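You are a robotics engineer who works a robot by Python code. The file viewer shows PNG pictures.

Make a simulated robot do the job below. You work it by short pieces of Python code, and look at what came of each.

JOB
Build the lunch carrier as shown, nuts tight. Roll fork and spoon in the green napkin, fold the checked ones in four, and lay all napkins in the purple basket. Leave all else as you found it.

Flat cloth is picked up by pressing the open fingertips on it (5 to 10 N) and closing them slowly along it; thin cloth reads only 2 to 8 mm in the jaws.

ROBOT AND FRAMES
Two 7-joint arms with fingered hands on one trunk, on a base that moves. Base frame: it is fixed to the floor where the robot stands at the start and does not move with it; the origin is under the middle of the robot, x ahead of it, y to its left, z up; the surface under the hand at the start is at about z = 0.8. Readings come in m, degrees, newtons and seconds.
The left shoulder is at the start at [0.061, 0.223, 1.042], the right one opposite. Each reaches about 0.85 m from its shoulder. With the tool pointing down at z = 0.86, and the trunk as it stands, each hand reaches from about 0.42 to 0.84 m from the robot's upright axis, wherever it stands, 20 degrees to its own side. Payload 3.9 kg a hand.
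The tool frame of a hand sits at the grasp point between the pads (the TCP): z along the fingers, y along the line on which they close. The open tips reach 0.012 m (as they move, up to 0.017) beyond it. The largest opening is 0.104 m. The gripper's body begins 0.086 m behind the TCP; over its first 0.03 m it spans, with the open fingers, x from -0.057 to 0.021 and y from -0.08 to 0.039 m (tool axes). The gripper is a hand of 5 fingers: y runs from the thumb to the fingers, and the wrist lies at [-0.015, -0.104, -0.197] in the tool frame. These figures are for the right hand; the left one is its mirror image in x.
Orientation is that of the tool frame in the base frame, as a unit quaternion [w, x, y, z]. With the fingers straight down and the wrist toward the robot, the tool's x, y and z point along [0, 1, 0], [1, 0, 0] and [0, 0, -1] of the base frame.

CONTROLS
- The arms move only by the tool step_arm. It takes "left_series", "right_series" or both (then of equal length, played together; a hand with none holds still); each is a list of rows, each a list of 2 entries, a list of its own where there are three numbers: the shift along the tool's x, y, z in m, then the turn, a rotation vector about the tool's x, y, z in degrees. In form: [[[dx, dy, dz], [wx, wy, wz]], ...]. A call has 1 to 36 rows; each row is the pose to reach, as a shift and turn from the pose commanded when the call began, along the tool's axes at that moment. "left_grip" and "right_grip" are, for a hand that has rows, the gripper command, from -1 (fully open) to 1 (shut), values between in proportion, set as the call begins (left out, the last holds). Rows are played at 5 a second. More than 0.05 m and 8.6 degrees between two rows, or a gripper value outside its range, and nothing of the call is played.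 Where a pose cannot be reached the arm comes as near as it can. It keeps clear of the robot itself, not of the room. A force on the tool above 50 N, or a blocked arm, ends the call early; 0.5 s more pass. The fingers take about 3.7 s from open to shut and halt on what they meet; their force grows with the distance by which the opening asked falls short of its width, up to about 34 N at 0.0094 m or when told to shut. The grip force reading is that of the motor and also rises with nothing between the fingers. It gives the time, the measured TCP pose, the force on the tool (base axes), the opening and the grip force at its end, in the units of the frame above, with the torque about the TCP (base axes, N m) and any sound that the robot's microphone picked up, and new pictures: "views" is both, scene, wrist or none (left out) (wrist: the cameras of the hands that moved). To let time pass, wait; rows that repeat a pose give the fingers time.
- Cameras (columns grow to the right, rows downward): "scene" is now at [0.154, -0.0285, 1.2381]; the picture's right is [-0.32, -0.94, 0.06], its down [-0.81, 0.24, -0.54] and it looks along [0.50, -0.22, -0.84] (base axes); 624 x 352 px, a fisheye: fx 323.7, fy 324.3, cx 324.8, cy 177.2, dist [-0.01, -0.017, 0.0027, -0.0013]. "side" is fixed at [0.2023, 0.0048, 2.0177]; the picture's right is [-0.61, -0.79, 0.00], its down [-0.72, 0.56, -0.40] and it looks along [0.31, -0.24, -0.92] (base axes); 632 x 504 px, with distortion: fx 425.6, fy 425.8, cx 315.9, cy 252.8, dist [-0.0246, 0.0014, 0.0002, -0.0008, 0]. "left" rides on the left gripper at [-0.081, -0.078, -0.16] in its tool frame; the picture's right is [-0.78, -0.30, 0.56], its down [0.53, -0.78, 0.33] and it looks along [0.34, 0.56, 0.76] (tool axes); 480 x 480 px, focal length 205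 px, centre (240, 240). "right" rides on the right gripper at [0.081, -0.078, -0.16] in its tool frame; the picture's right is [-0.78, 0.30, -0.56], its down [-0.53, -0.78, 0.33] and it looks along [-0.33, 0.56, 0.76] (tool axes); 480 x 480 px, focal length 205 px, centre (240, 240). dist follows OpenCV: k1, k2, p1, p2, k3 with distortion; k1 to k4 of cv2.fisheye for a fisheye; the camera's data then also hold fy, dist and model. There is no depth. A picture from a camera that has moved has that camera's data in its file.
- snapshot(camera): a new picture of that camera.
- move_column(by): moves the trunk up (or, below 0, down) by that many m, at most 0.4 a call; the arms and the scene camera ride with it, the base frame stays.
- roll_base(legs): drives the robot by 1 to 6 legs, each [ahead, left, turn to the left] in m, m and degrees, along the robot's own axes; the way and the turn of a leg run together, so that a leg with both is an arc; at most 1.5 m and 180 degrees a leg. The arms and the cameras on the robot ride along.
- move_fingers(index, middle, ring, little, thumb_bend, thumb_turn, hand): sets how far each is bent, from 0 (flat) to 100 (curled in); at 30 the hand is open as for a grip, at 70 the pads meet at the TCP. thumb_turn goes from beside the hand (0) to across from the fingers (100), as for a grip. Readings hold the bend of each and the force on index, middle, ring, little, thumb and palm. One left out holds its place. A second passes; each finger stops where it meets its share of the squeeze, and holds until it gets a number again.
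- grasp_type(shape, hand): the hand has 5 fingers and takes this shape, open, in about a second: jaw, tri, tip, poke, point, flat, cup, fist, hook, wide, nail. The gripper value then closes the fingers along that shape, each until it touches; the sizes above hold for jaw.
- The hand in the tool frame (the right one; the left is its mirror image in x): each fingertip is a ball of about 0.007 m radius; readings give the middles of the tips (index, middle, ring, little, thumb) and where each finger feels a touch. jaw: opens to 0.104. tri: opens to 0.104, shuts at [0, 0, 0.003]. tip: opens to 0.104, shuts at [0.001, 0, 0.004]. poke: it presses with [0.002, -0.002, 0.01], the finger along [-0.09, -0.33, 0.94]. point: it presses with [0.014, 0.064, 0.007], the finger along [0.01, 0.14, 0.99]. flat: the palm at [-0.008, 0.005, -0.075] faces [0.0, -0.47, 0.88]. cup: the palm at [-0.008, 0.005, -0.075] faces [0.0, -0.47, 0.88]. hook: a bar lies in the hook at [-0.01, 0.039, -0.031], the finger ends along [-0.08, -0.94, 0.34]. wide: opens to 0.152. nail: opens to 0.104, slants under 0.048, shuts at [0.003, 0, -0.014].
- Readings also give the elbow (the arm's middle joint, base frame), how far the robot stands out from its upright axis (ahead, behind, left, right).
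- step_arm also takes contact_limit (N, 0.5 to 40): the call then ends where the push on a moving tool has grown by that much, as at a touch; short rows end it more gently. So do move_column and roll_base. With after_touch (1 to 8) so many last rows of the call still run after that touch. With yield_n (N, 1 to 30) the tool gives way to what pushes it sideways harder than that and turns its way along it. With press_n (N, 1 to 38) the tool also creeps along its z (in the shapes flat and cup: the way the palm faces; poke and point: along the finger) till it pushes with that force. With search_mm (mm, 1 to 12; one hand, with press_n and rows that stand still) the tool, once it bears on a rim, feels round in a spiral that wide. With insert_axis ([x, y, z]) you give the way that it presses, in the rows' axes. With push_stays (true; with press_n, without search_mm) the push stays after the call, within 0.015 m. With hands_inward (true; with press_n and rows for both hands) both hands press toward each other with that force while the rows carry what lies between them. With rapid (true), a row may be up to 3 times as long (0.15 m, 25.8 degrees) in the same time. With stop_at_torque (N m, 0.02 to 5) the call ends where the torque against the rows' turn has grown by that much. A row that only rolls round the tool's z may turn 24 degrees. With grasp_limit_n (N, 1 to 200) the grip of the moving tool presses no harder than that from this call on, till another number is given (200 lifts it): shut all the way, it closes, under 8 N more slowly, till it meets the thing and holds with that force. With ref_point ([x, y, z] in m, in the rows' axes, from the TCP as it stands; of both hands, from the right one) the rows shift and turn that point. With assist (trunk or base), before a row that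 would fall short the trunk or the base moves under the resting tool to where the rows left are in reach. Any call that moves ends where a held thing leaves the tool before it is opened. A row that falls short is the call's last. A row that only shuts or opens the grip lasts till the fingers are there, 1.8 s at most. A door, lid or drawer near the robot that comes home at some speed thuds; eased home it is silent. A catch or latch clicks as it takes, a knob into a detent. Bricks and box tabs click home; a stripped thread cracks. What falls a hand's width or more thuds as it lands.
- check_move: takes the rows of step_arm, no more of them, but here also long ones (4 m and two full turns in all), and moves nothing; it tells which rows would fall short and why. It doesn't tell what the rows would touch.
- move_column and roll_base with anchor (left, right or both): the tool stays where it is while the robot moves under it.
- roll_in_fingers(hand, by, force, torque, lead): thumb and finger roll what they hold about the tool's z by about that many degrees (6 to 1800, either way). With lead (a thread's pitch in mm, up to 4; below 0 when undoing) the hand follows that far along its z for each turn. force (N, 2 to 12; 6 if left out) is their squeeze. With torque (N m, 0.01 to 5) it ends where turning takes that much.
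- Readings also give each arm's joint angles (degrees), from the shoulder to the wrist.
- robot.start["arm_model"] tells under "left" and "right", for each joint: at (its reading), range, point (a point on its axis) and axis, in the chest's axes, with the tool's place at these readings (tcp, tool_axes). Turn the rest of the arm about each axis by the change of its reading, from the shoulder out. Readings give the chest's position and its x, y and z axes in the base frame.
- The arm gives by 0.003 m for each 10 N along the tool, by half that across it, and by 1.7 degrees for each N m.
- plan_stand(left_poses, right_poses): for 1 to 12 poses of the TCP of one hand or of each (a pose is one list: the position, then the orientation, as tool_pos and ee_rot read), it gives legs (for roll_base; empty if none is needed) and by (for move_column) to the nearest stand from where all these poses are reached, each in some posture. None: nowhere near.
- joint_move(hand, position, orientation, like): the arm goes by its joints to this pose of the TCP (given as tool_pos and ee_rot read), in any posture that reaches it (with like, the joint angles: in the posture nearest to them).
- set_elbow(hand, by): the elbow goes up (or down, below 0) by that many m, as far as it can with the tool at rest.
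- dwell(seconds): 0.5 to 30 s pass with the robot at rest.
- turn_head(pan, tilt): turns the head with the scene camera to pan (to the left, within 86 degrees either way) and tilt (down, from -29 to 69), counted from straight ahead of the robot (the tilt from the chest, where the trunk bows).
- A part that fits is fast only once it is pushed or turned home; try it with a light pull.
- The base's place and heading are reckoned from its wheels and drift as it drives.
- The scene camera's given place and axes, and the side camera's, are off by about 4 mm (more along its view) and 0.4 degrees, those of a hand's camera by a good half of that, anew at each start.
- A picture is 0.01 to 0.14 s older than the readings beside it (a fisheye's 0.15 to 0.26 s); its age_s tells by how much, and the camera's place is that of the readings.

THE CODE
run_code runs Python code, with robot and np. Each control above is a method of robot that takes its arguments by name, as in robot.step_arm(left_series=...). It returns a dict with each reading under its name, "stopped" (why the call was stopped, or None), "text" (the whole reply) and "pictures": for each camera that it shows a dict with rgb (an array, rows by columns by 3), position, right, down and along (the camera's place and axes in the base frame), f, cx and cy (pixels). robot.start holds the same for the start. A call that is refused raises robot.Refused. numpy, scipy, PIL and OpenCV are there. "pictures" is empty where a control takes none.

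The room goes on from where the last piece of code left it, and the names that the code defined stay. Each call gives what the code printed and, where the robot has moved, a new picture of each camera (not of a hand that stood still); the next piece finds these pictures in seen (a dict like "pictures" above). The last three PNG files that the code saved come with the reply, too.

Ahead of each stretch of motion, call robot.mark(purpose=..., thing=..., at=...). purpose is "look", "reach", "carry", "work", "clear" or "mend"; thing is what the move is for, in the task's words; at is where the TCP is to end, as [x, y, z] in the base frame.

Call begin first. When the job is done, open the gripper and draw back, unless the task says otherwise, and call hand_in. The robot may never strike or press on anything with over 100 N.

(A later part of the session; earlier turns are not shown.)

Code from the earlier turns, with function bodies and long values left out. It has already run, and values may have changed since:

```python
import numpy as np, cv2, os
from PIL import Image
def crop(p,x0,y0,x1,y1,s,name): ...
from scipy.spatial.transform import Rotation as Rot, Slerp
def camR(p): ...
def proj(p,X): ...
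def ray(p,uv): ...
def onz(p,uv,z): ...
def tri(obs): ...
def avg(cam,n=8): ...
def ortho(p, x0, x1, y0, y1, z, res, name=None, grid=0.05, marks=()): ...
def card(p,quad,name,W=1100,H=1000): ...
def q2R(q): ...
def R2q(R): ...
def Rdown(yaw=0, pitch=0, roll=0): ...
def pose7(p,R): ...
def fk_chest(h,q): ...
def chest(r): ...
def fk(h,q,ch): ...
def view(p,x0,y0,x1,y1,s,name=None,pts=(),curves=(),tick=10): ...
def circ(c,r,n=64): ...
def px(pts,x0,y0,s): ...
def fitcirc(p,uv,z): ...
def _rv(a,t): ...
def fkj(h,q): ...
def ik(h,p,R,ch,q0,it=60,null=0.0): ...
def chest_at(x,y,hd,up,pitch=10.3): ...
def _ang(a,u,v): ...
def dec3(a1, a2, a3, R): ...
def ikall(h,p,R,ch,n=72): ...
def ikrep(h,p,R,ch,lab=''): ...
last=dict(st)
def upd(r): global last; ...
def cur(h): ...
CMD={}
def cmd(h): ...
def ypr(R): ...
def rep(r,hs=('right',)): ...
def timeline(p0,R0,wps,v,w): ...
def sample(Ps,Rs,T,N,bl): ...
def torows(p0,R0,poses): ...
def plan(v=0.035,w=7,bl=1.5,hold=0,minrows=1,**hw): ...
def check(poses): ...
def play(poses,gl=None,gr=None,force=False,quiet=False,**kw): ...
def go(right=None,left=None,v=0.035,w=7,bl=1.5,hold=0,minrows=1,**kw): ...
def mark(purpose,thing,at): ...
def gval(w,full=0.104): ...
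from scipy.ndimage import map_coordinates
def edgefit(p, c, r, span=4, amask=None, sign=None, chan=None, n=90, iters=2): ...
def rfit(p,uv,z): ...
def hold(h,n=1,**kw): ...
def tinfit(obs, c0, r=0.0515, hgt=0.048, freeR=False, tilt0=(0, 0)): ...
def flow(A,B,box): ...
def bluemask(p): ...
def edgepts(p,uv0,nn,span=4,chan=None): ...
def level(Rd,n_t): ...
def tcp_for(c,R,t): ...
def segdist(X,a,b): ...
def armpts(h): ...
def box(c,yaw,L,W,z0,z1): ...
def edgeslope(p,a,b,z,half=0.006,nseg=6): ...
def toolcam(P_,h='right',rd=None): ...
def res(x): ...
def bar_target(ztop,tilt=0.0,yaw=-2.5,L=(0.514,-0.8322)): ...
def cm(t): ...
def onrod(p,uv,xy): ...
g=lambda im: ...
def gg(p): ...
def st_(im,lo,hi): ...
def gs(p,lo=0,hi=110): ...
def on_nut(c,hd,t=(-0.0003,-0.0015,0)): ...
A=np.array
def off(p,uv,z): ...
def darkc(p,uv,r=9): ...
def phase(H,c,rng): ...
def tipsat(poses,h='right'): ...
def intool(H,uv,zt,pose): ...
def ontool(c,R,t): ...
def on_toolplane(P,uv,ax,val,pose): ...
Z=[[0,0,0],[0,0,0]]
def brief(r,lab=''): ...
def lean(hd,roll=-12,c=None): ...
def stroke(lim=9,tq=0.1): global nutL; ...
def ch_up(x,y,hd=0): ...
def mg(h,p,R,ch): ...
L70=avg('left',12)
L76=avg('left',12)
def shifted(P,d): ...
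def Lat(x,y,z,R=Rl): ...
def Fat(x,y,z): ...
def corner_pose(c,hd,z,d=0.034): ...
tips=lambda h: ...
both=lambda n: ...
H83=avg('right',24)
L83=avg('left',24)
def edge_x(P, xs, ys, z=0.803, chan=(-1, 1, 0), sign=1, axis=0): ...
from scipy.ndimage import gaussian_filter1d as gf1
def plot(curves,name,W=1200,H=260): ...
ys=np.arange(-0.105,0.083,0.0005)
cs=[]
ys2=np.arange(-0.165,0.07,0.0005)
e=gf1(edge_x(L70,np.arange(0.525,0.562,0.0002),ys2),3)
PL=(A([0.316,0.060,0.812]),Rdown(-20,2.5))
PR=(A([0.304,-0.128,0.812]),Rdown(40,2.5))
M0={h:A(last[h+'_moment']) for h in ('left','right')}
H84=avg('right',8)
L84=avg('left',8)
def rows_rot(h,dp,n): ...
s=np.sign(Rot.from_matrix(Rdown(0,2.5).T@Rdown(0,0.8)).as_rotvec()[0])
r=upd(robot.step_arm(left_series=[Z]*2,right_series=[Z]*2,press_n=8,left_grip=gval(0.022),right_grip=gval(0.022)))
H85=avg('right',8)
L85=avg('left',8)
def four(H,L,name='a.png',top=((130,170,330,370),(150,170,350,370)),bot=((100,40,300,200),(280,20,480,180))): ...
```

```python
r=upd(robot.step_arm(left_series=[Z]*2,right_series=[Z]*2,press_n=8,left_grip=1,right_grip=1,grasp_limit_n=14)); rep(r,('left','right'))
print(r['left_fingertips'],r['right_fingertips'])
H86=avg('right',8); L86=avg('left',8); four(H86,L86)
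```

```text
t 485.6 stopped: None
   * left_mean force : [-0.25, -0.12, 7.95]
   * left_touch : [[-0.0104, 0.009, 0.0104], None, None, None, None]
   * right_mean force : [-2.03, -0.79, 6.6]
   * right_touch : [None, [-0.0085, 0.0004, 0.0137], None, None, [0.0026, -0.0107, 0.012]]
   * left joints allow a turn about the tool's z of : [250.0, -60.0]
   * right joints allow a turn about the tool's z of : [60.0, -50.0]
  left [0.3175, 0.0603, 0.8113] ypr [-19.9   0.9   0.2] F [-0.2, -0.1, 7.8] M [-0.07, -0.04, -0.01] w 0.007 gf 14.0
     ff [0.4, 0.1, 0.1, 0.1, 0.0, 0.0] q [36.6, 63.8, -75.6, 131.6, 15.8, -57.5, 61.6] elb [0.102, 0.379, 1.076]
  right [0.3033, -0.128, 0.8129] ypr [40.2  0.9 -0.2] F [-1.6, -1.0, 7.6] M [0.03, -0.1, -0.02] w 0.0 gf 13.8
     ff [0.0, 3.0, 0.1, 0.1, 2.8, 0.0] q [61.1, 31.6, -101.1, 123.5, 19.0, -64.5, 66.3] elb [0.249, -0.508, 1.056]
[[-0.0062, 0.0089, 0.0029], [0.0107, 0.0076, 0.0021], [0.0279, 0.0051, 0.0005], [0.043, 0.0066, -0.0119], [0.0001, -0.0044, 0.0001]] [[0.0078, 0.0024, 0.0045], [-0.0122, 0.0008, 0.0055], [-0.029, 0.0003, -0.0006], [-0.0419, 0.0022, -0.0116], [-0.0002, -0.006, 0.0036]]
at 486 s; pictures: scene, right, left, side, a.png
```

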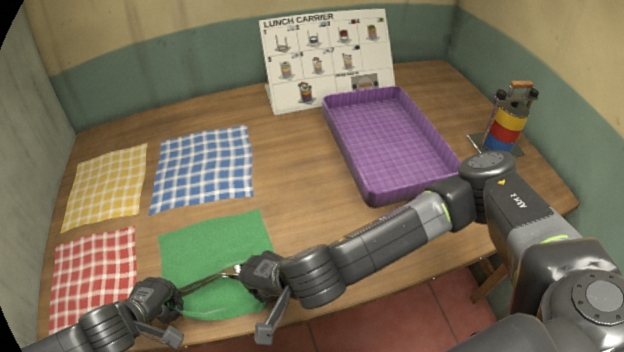

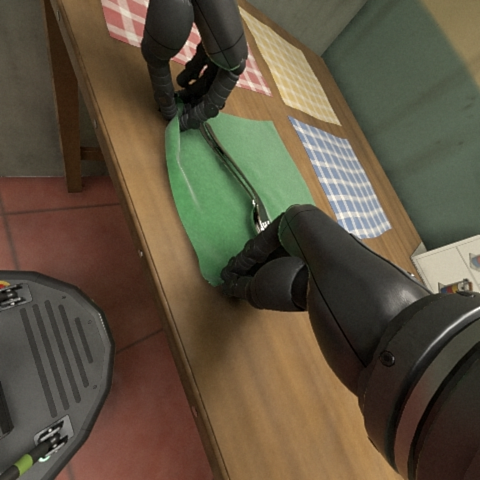

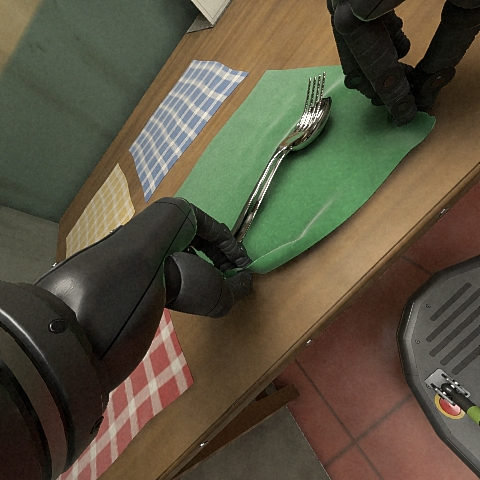

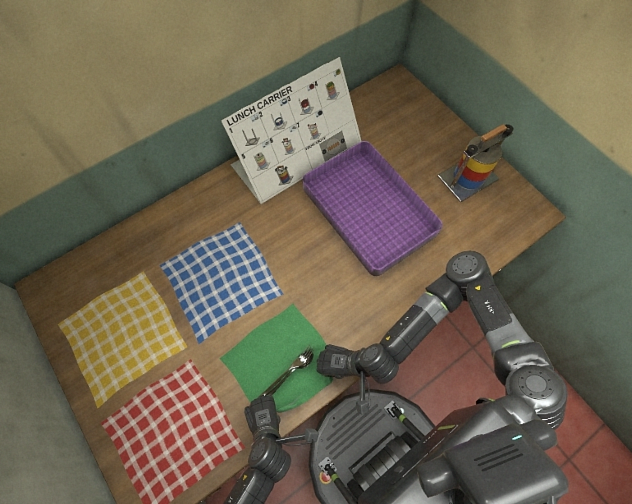

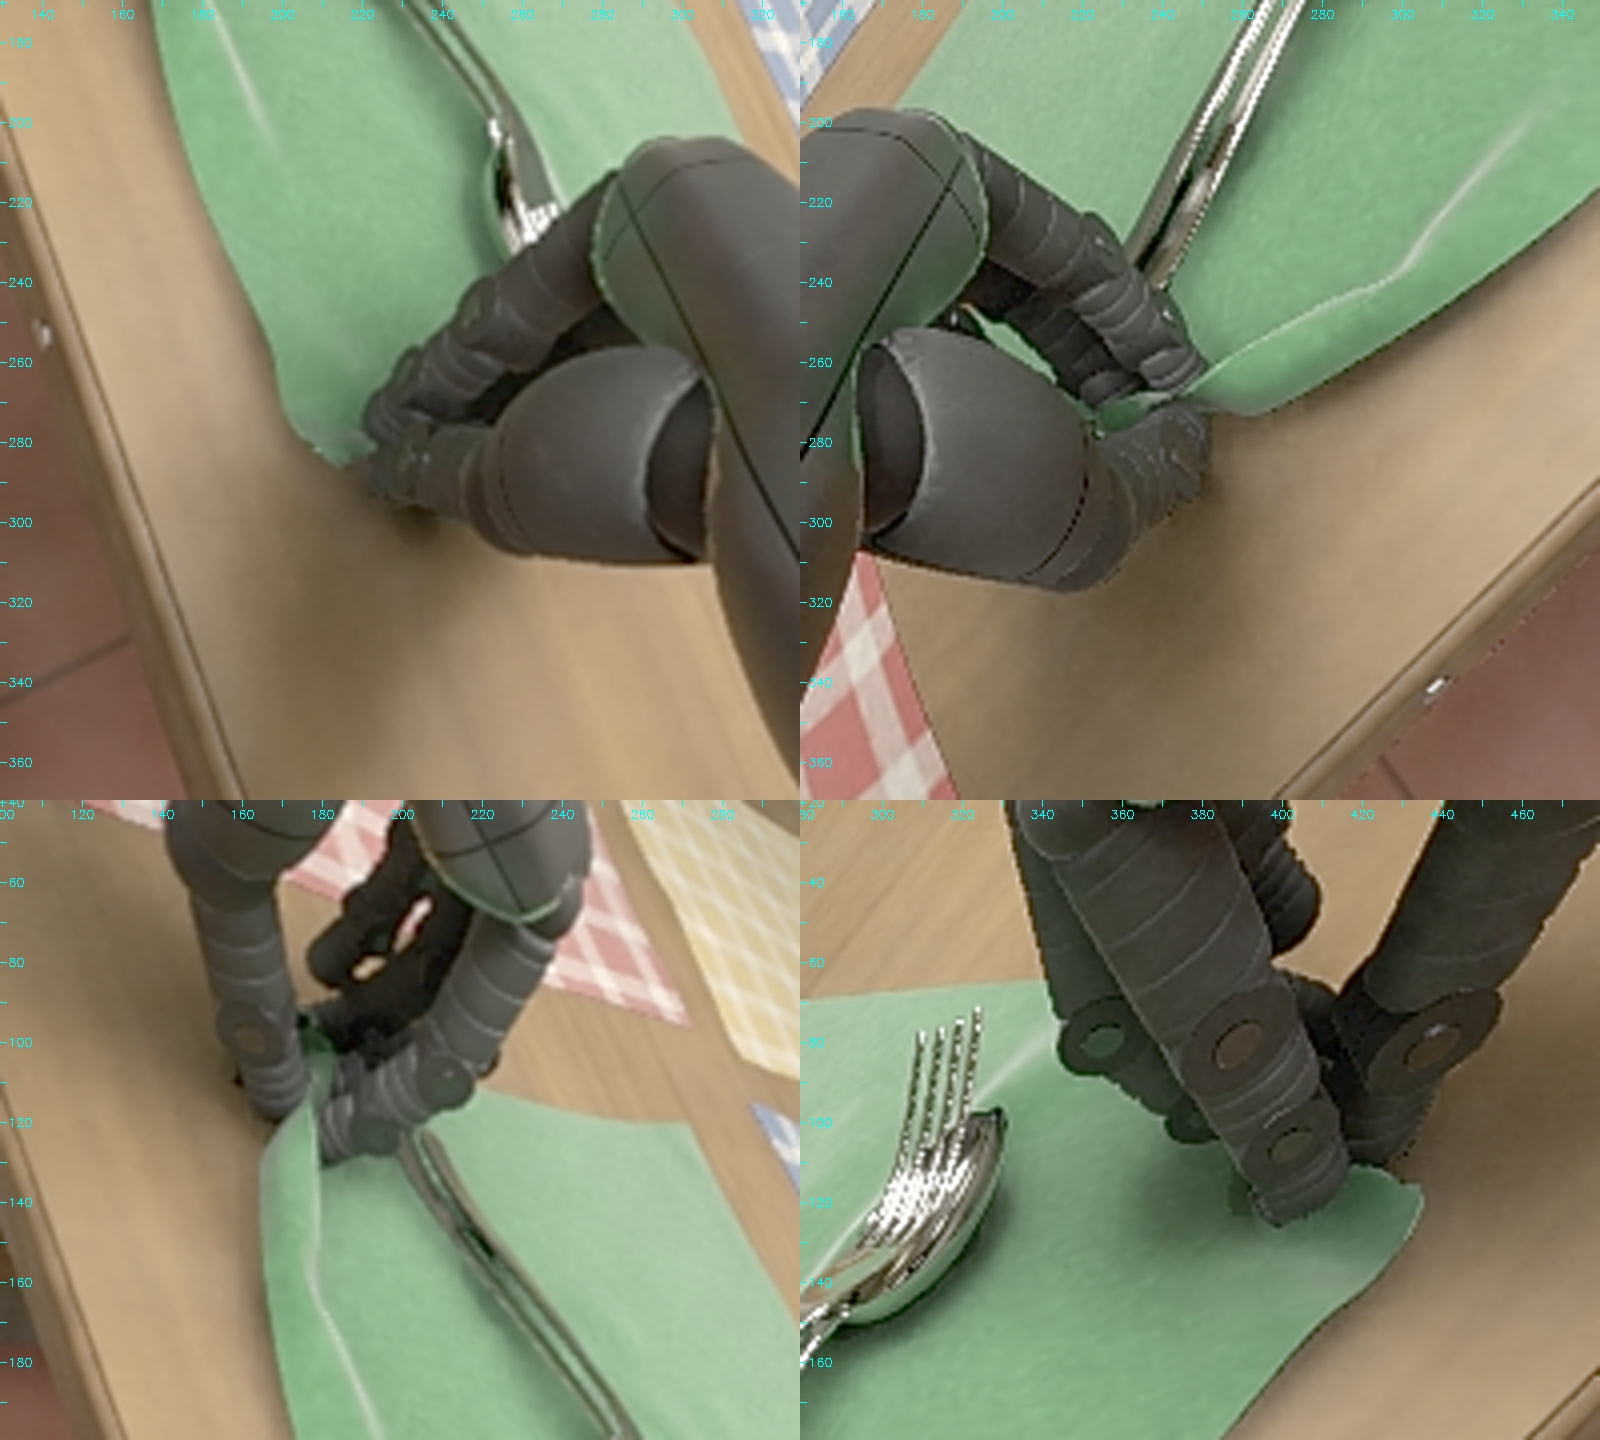

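```python
(pr_,Rr_),(pl_,Rl_)=cur('right'),cur('left')
mark('work','green napkin',[0.40,-0.13,0.835])
r=go(left=[(pl_+[0.002,0,0.022],Rl_)],right=[(pr_+[0.002,0,0.022],Rr_)],v=0.007)
print(r['left_fingertips'],r['right_fingertips'])
H87=avg('right',8); L87=avg('left',8); four(H87,L87)
```

```text
t 487.8 stopped: None
   * left joints allow a turn about the tool's z of : [240.0, -60.0]
   * right joints allow a turn about the tool's z of : [60.0, -50.0]
  right [0.3071, -0.1281, 0.8306] ypr [40.1  0.7 -0.1] F [-0.6, -0.3, -0.2] M [0.04, -0.09, -0.03] w 0.0 gf 14.0
     ff [0.0, 0.1, 0.1, 0.0, 0.0, 0.1] q [62.9, 31.9, -99.5, 125.3, 22.0, -66.2, 65.6] elb [0.254, -0.509, 1.065]
  left [0.3196, 0.061, 0.8291] ypr [-19.9   0.4   0.3] F [-0.2, -0.4, -0.3] M [0.02, -0.03, 0.02] w 0.0062 gf 13.6
     ff [0.1, 0.0, 0.1, 0.1, 0.0, 0.0] q [38.6, 64.6, -74.4, 133.9, 19.4, -59.7, 60.3] elb [0.104, 0.381, 1.083]
[[-0.0054, 0.0092, 0.004], [0.0107, 0.0076, 0.0021], [0.0279, 0.0051, 0.0005], [0.043, 0.0066, -0.0119], [0.0004, -0.0034, 0.0004]] [[0.0073, 0.0016, 0.0041], [-0.0122, 0.0021, 0.0044], [-0.029, 0.0003, -0.0006], [-0.0419, 0.0022, -0.0116], [-0.0005, -0.0052, 0.004]]
at 488 s; pictures: scene, right, left, side, a.png
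```

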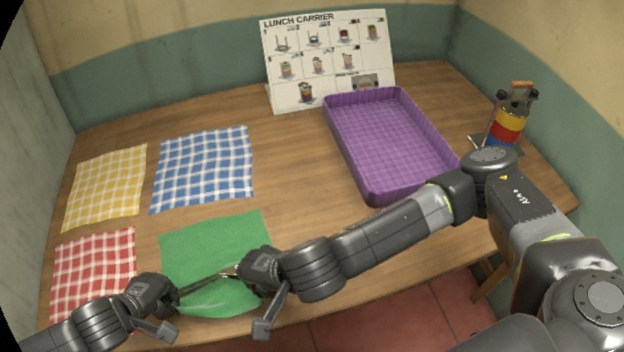

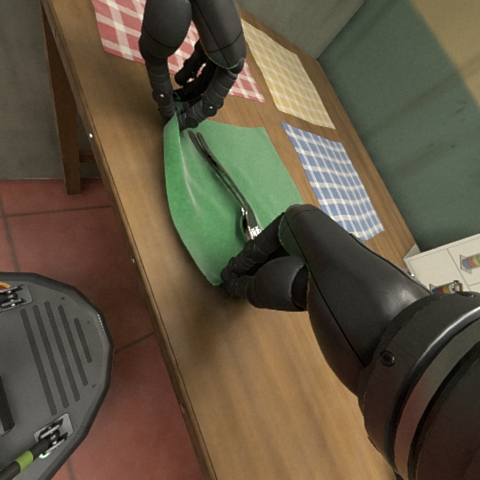

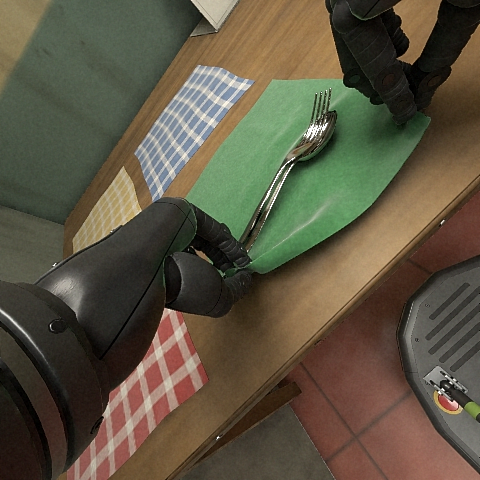

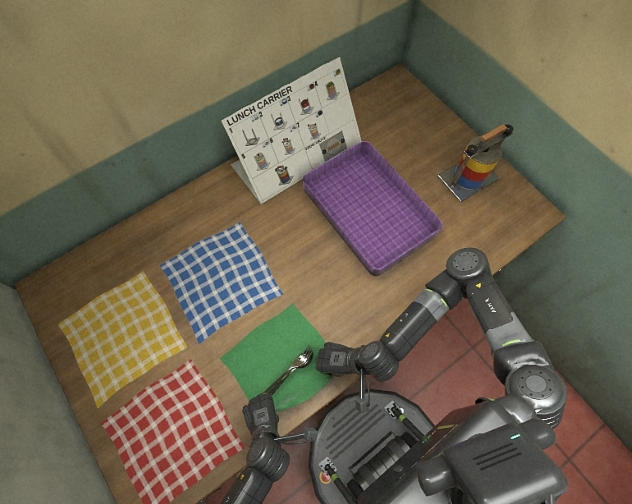

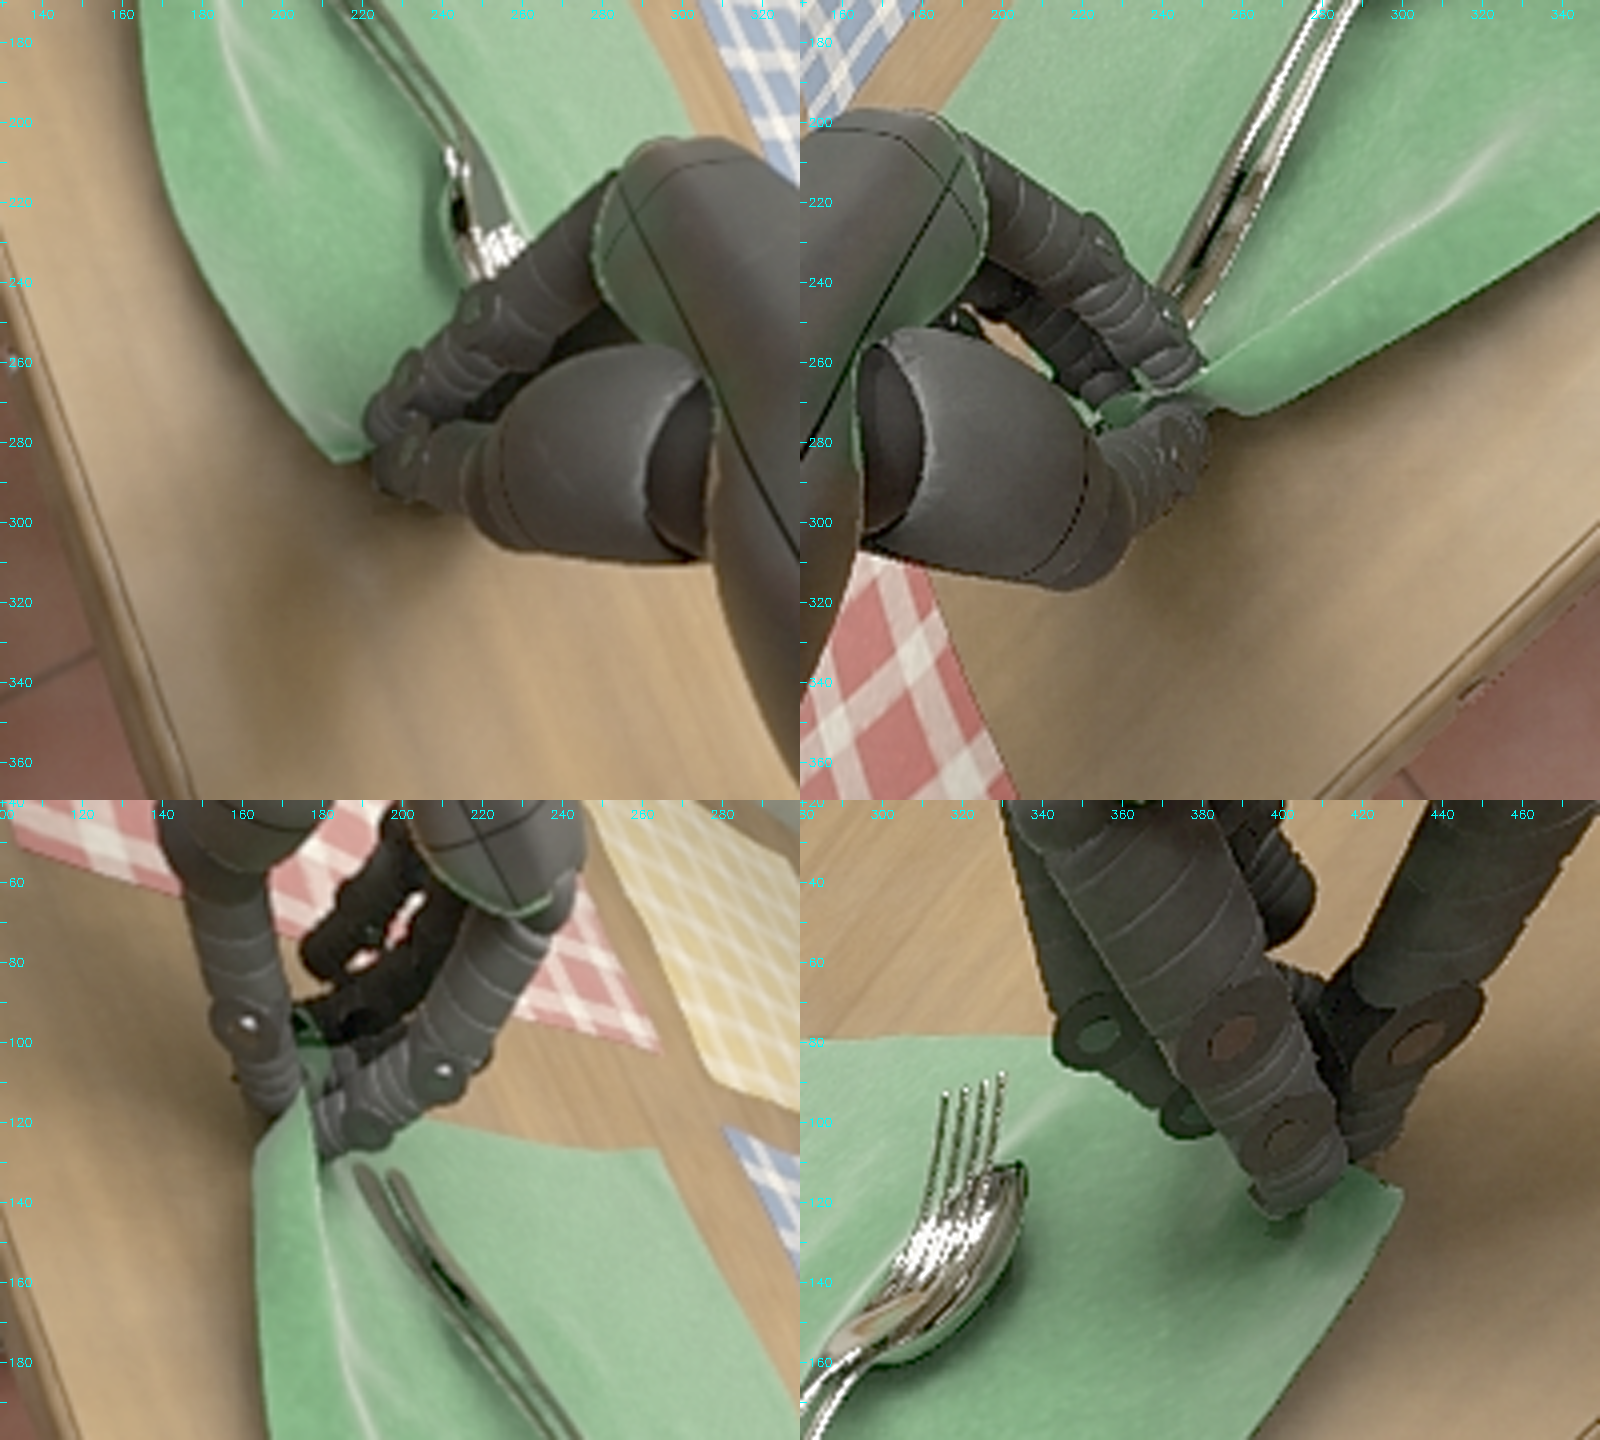

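```python
D87=shifted(avg('side',6),[-0.003,-0.007,0])
Image.fromarray(np.hstack([ortho(P,0.24,0.58,-0.22,0.14,0.808,0.0006,grid=0.02) for P in (H87,L87,D87)])).save('a.png')
```

```text
at 488 s; pictures: a.png
```

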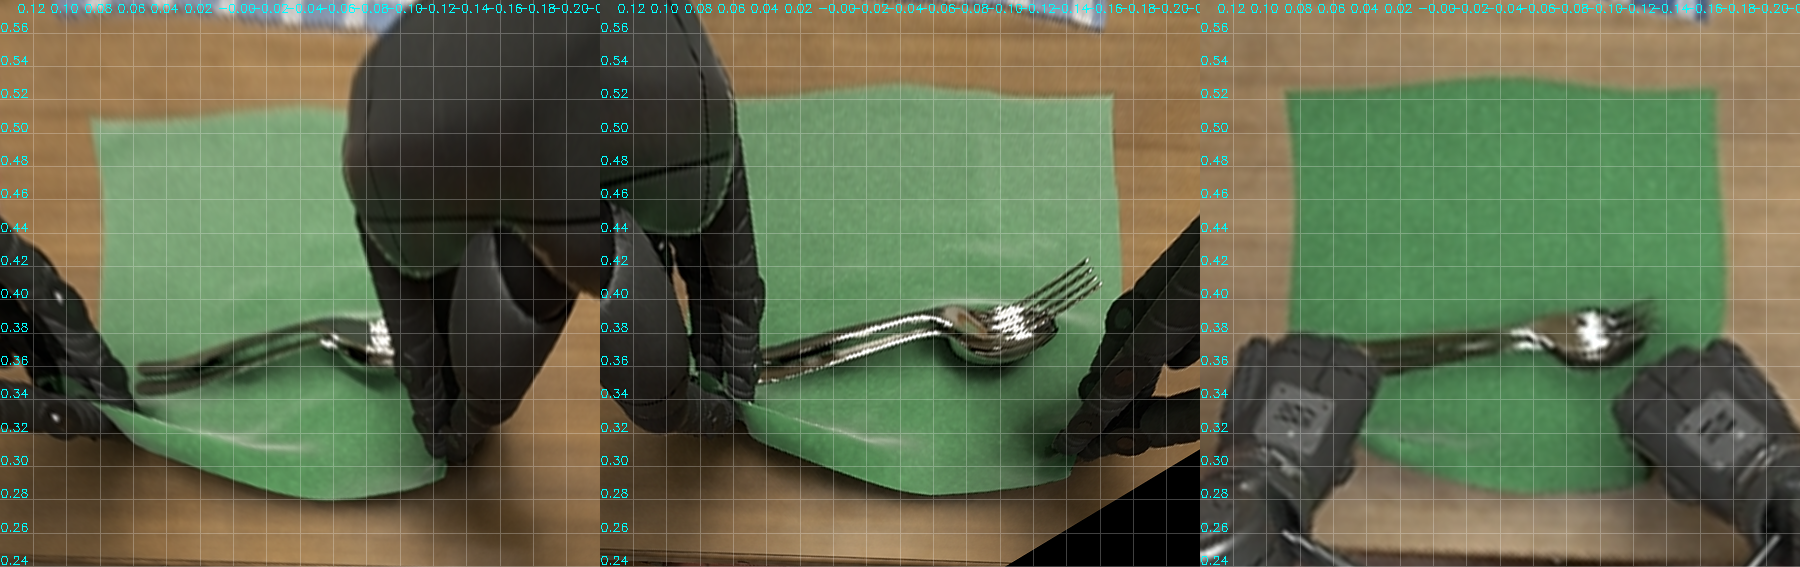

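```python
Ry=lambda a:Rot.from_euler('y',a,degrees=True).as_matrix()
CMD.clear(); (pr_,Rr_),(pl_,Rl_)=cur('right'),cur('left')
WL=[((0.328,0.064,0.843),4),((0.352,0.066,0.852),10),((0.382,0.067,0.848),17),((0.405,0.067,0.838),22)]
WR=[((0.322,-0.132,0.856),4),((0.352,-0.136,0.870),10),((0.388,-0.138,0.866),17),((0.415,-0.138,0.848),22)]
r=go(left=[(A(p),Ry(a)@Rl_) for p,a in WL],right=[(A(p),Ry(a)@Rr_) for p,a in WR],v=0.01,w=4)
H88=avg('right',8); L88=avg('left',8); C88=avg('scene',6)
Image.fromarray(np.hstack([view(gg(H88),100,40,340,370,3),view(gg(L88),150,20,450,350,3)])).save('a.png')
view(gg(C88),120,190,330,340,5,'b.png');
```

```text
t 491.8 stopped: None
   * left joints allow a turn about the tool's z of : [170.0, -160.0]
   * right joints allow a turn about the tool's z of : [150.0, -100.0]
  right [0.4146, -0.1387, 0.8485] ypr [ 38.  -16.3  14. ] F [-0.2, 0.3, -0.6] M [0.09, -0.02, -0.02] w 0.0 gf 13.8
     ff [0.0, 0.0, 0.0, 0.0, 0.1, 0.1] q [73.8, 27.6, -92.4, 93.4, 75.6, -55.8, 31.2] elb [0.287, -0.487, 1.113]
  left [0.404, 0.0668, 0.8387] ypr [-18.6 -20.2  -7. ] F [-0.8, -1.0, 0.2] M [0.07, -0.07, 0.01] w 0.0062 gf 13.6
     ff [0.0, 0.0, 0.0, 0.0, 0.0, 0.1] q [55.8, 51.8, -70.7, 106.0, 63.4, -68.8, 34.6] elb [0.185, 0.339, 1.082]
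at 492 s; pictures: scene, right, left, side, a.png, b.png
```

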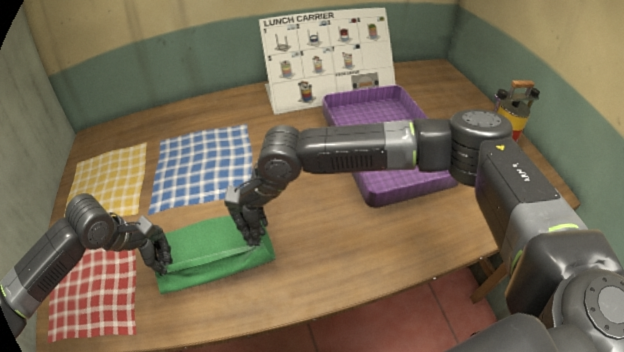

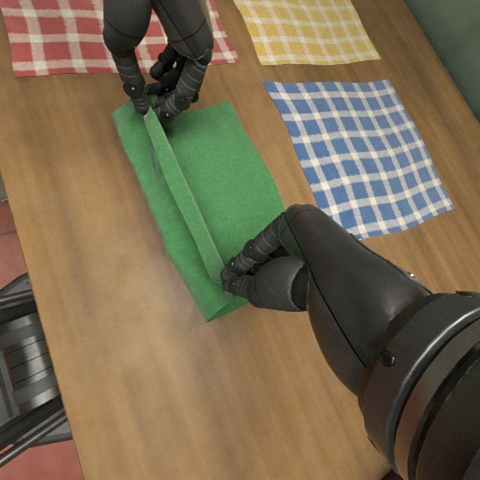

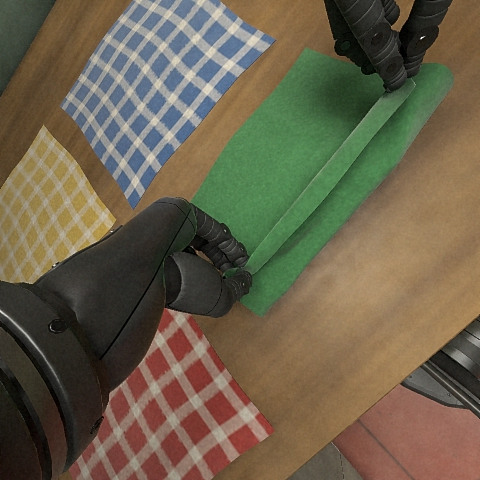

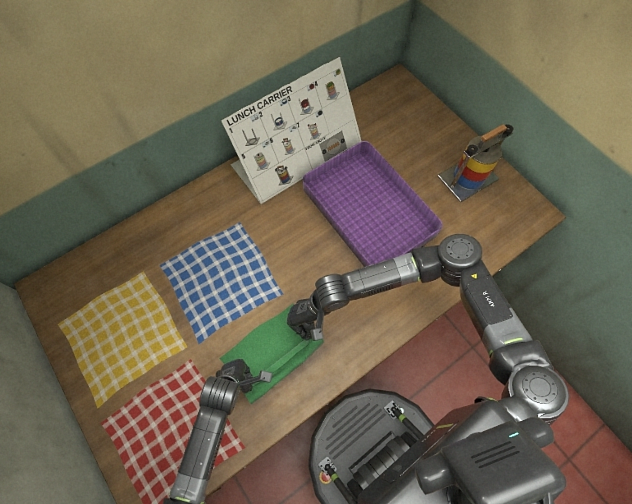

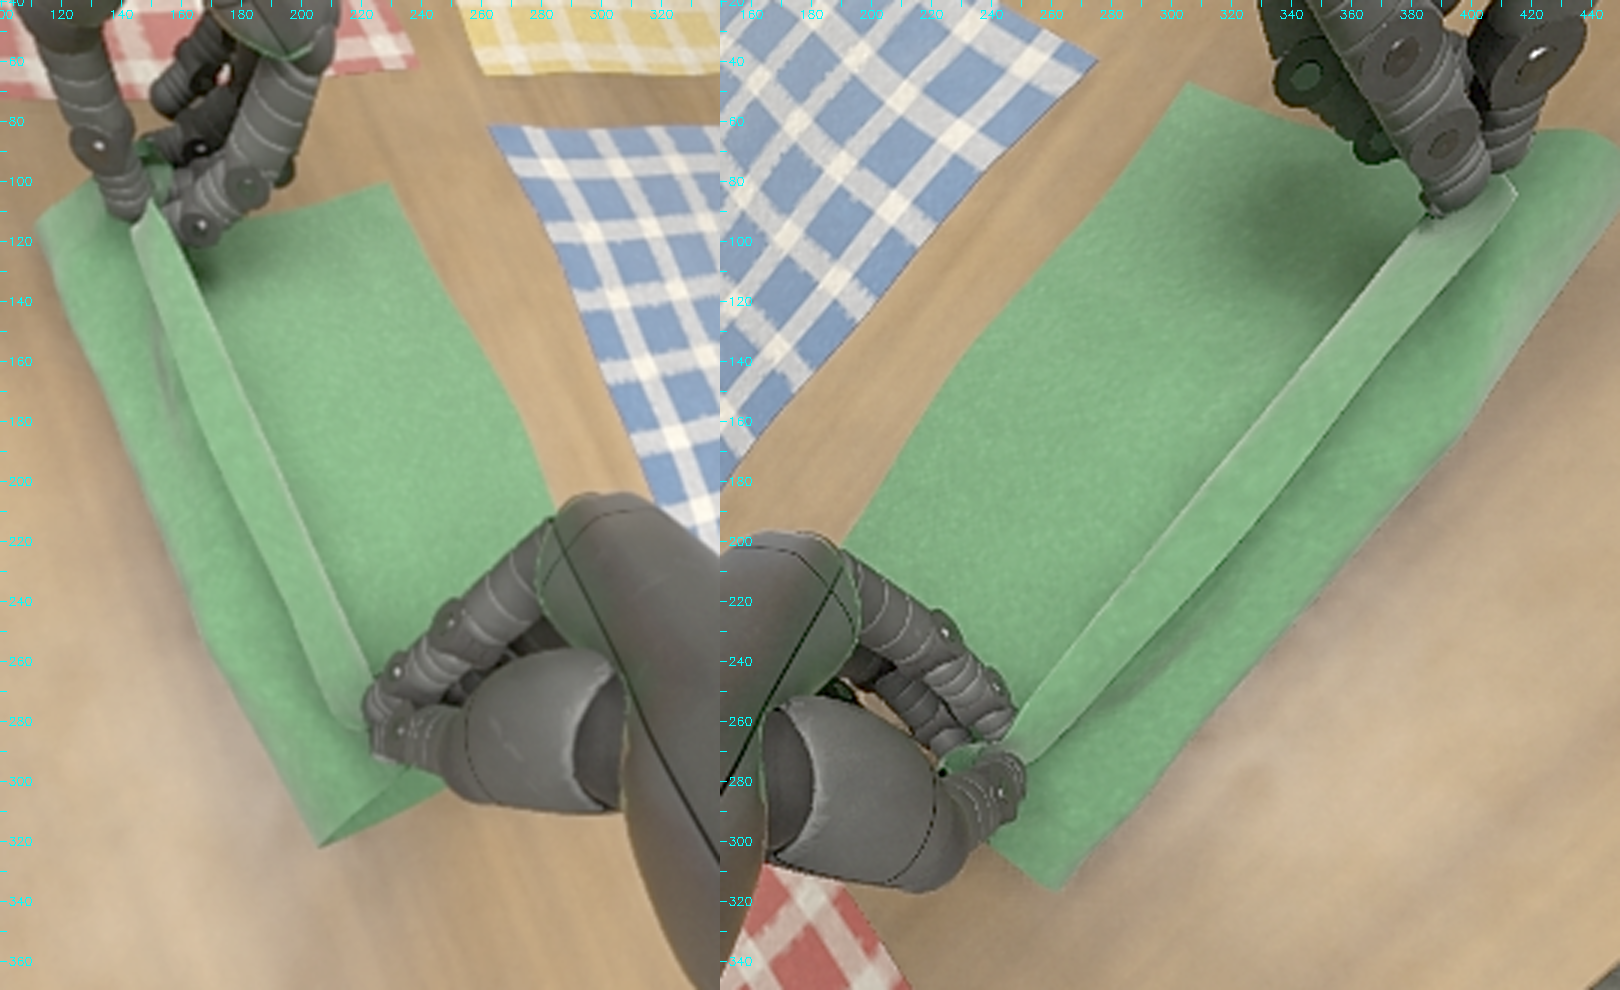

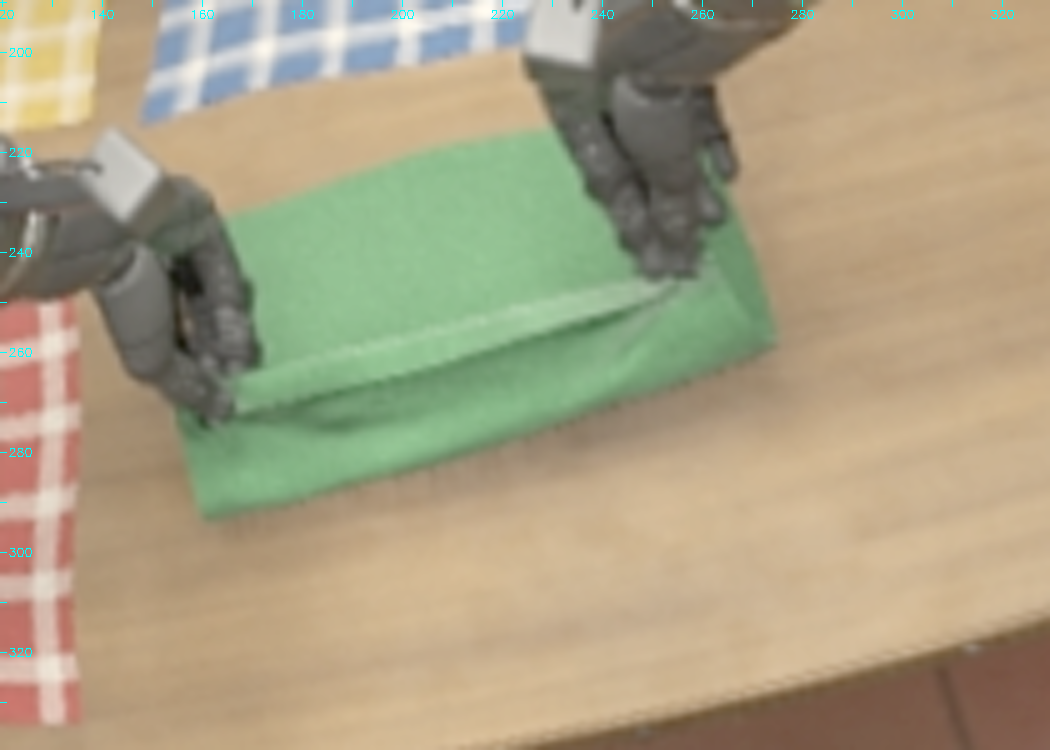

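```python
D88=shifted(avg('side',6),[-0.003,-0.007,0])
Image.fromarray(np.hstack([ortho(P,0.30,0.58,-0.22,0.14,0.808,0.0006,grid=0.02) for P in (H88,L88,D88)])).save('a.png')
view(gs(H88,20,170),170,250,270,335,10,'b.png');
```

```text
at 492 s; pictures: a.png, b.png
```

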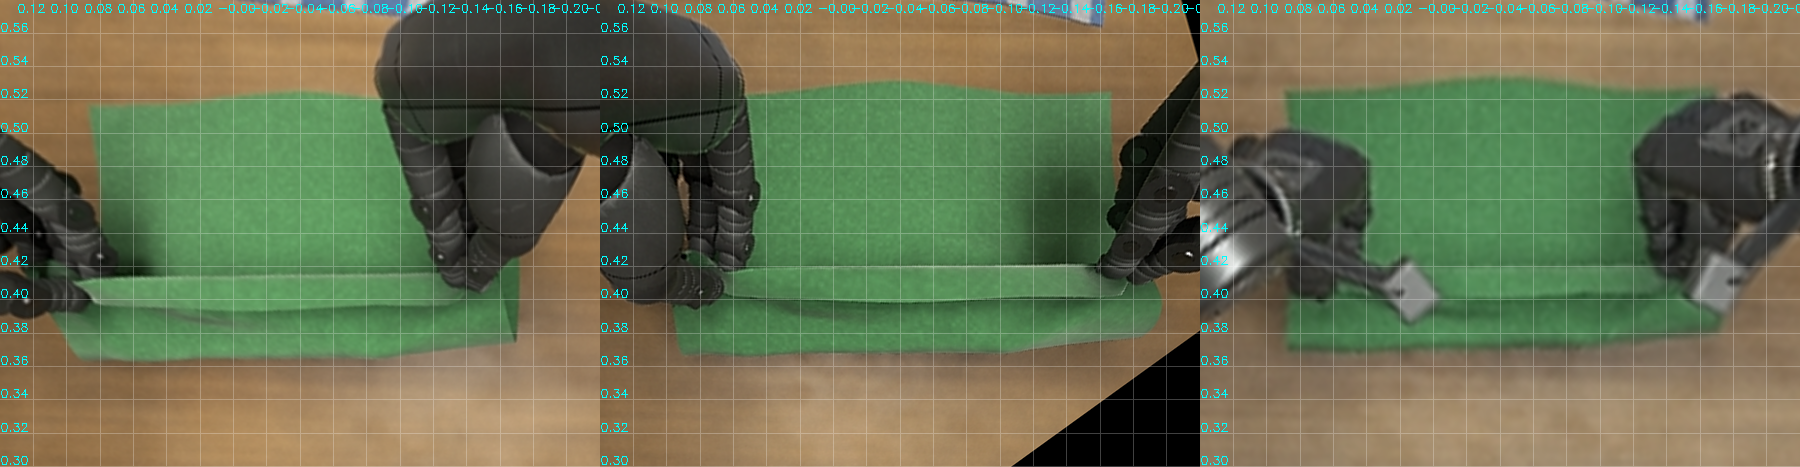

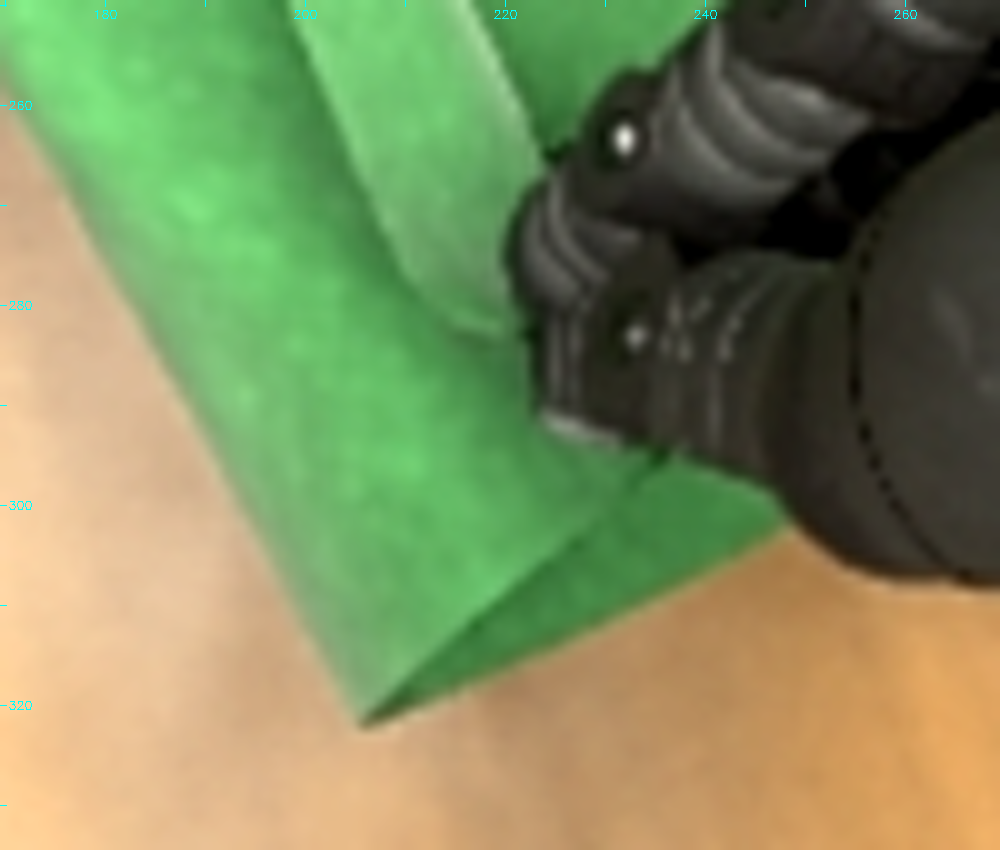

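```python
(pr_,Rr_),(pl_,Rl_)=cmd('right'),cmd('left')
r=go(left=[(A([0.416,0.067,0.824]),Rl_)],right=[(A([0.426,-0.139,0.834]),Rr_)],v=0.006,quiet=True); print(r['left_ft_force'],r['right_ft_force'])
r=play(both(1),gl=gval(0.022),gr=gval(0.022),force=True)
H89=avg('right',8); L89=avg('left',8); C89=avg('scene',6)
def look2(H,L,C=None,hb=(100,40,340,370),lb=(150,20,450,350),cb=(120,190,330,340)):
    Image.fromarray(np.hstack([view(gg(H),*hb,3),view(gg(L),*lb,3)])).save('a.png')
    if C is not None: view(gg(C),*cb,5,'b.png')
look2(H89,L89,C89)
```

```text
[-0.6, -1.2, -0.1] [-0.3, 0.6, -0.6]
t 494.3 stopped: None
   * left_mean force : [-0.62, -0.75, -0.04]
   * right_mean force : [-0.4, -0.16, -0.5]
   * left joints allow a turn about the tool's z of : [130.0, -170.0]
   * right joints allow a turn about the tool's z of : [140.0, -90.0]
  left [0.4151, 0.0668, 0.8242] ypr [-18.5 -20.3  -7.1] F [-0.5, -0.3, -0.1] M [0.07, -0.04, 0.0] w 0.0215 gf 0.1
     ff [0.1, 0.0, 0.1, 0.0, 0.0, 0.1] q [55.8, 50.1, -72.2, 101.9, 63.3, -66.7, 32.8] elb [0.19, 0.332, 1.079]
  right [0.426, -0.1397, 0.8339] ypr [ 38.  -16.4  14.1] F [-0.5, -0.4, -0.4] M [0.08, -0.07, -0.04] w 0.0215 gf 0.1
     ff [0.0, 0.0, 0.0, 0.0, 0.0, 0.1] q [72.3, 26.4, -92.5, 89.2, 76.1, -54.5, 28.0] elb [0.287, -0.481, 1.106]
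at 494 s; pictures: scene, right, left, side, a.png, b.png
```

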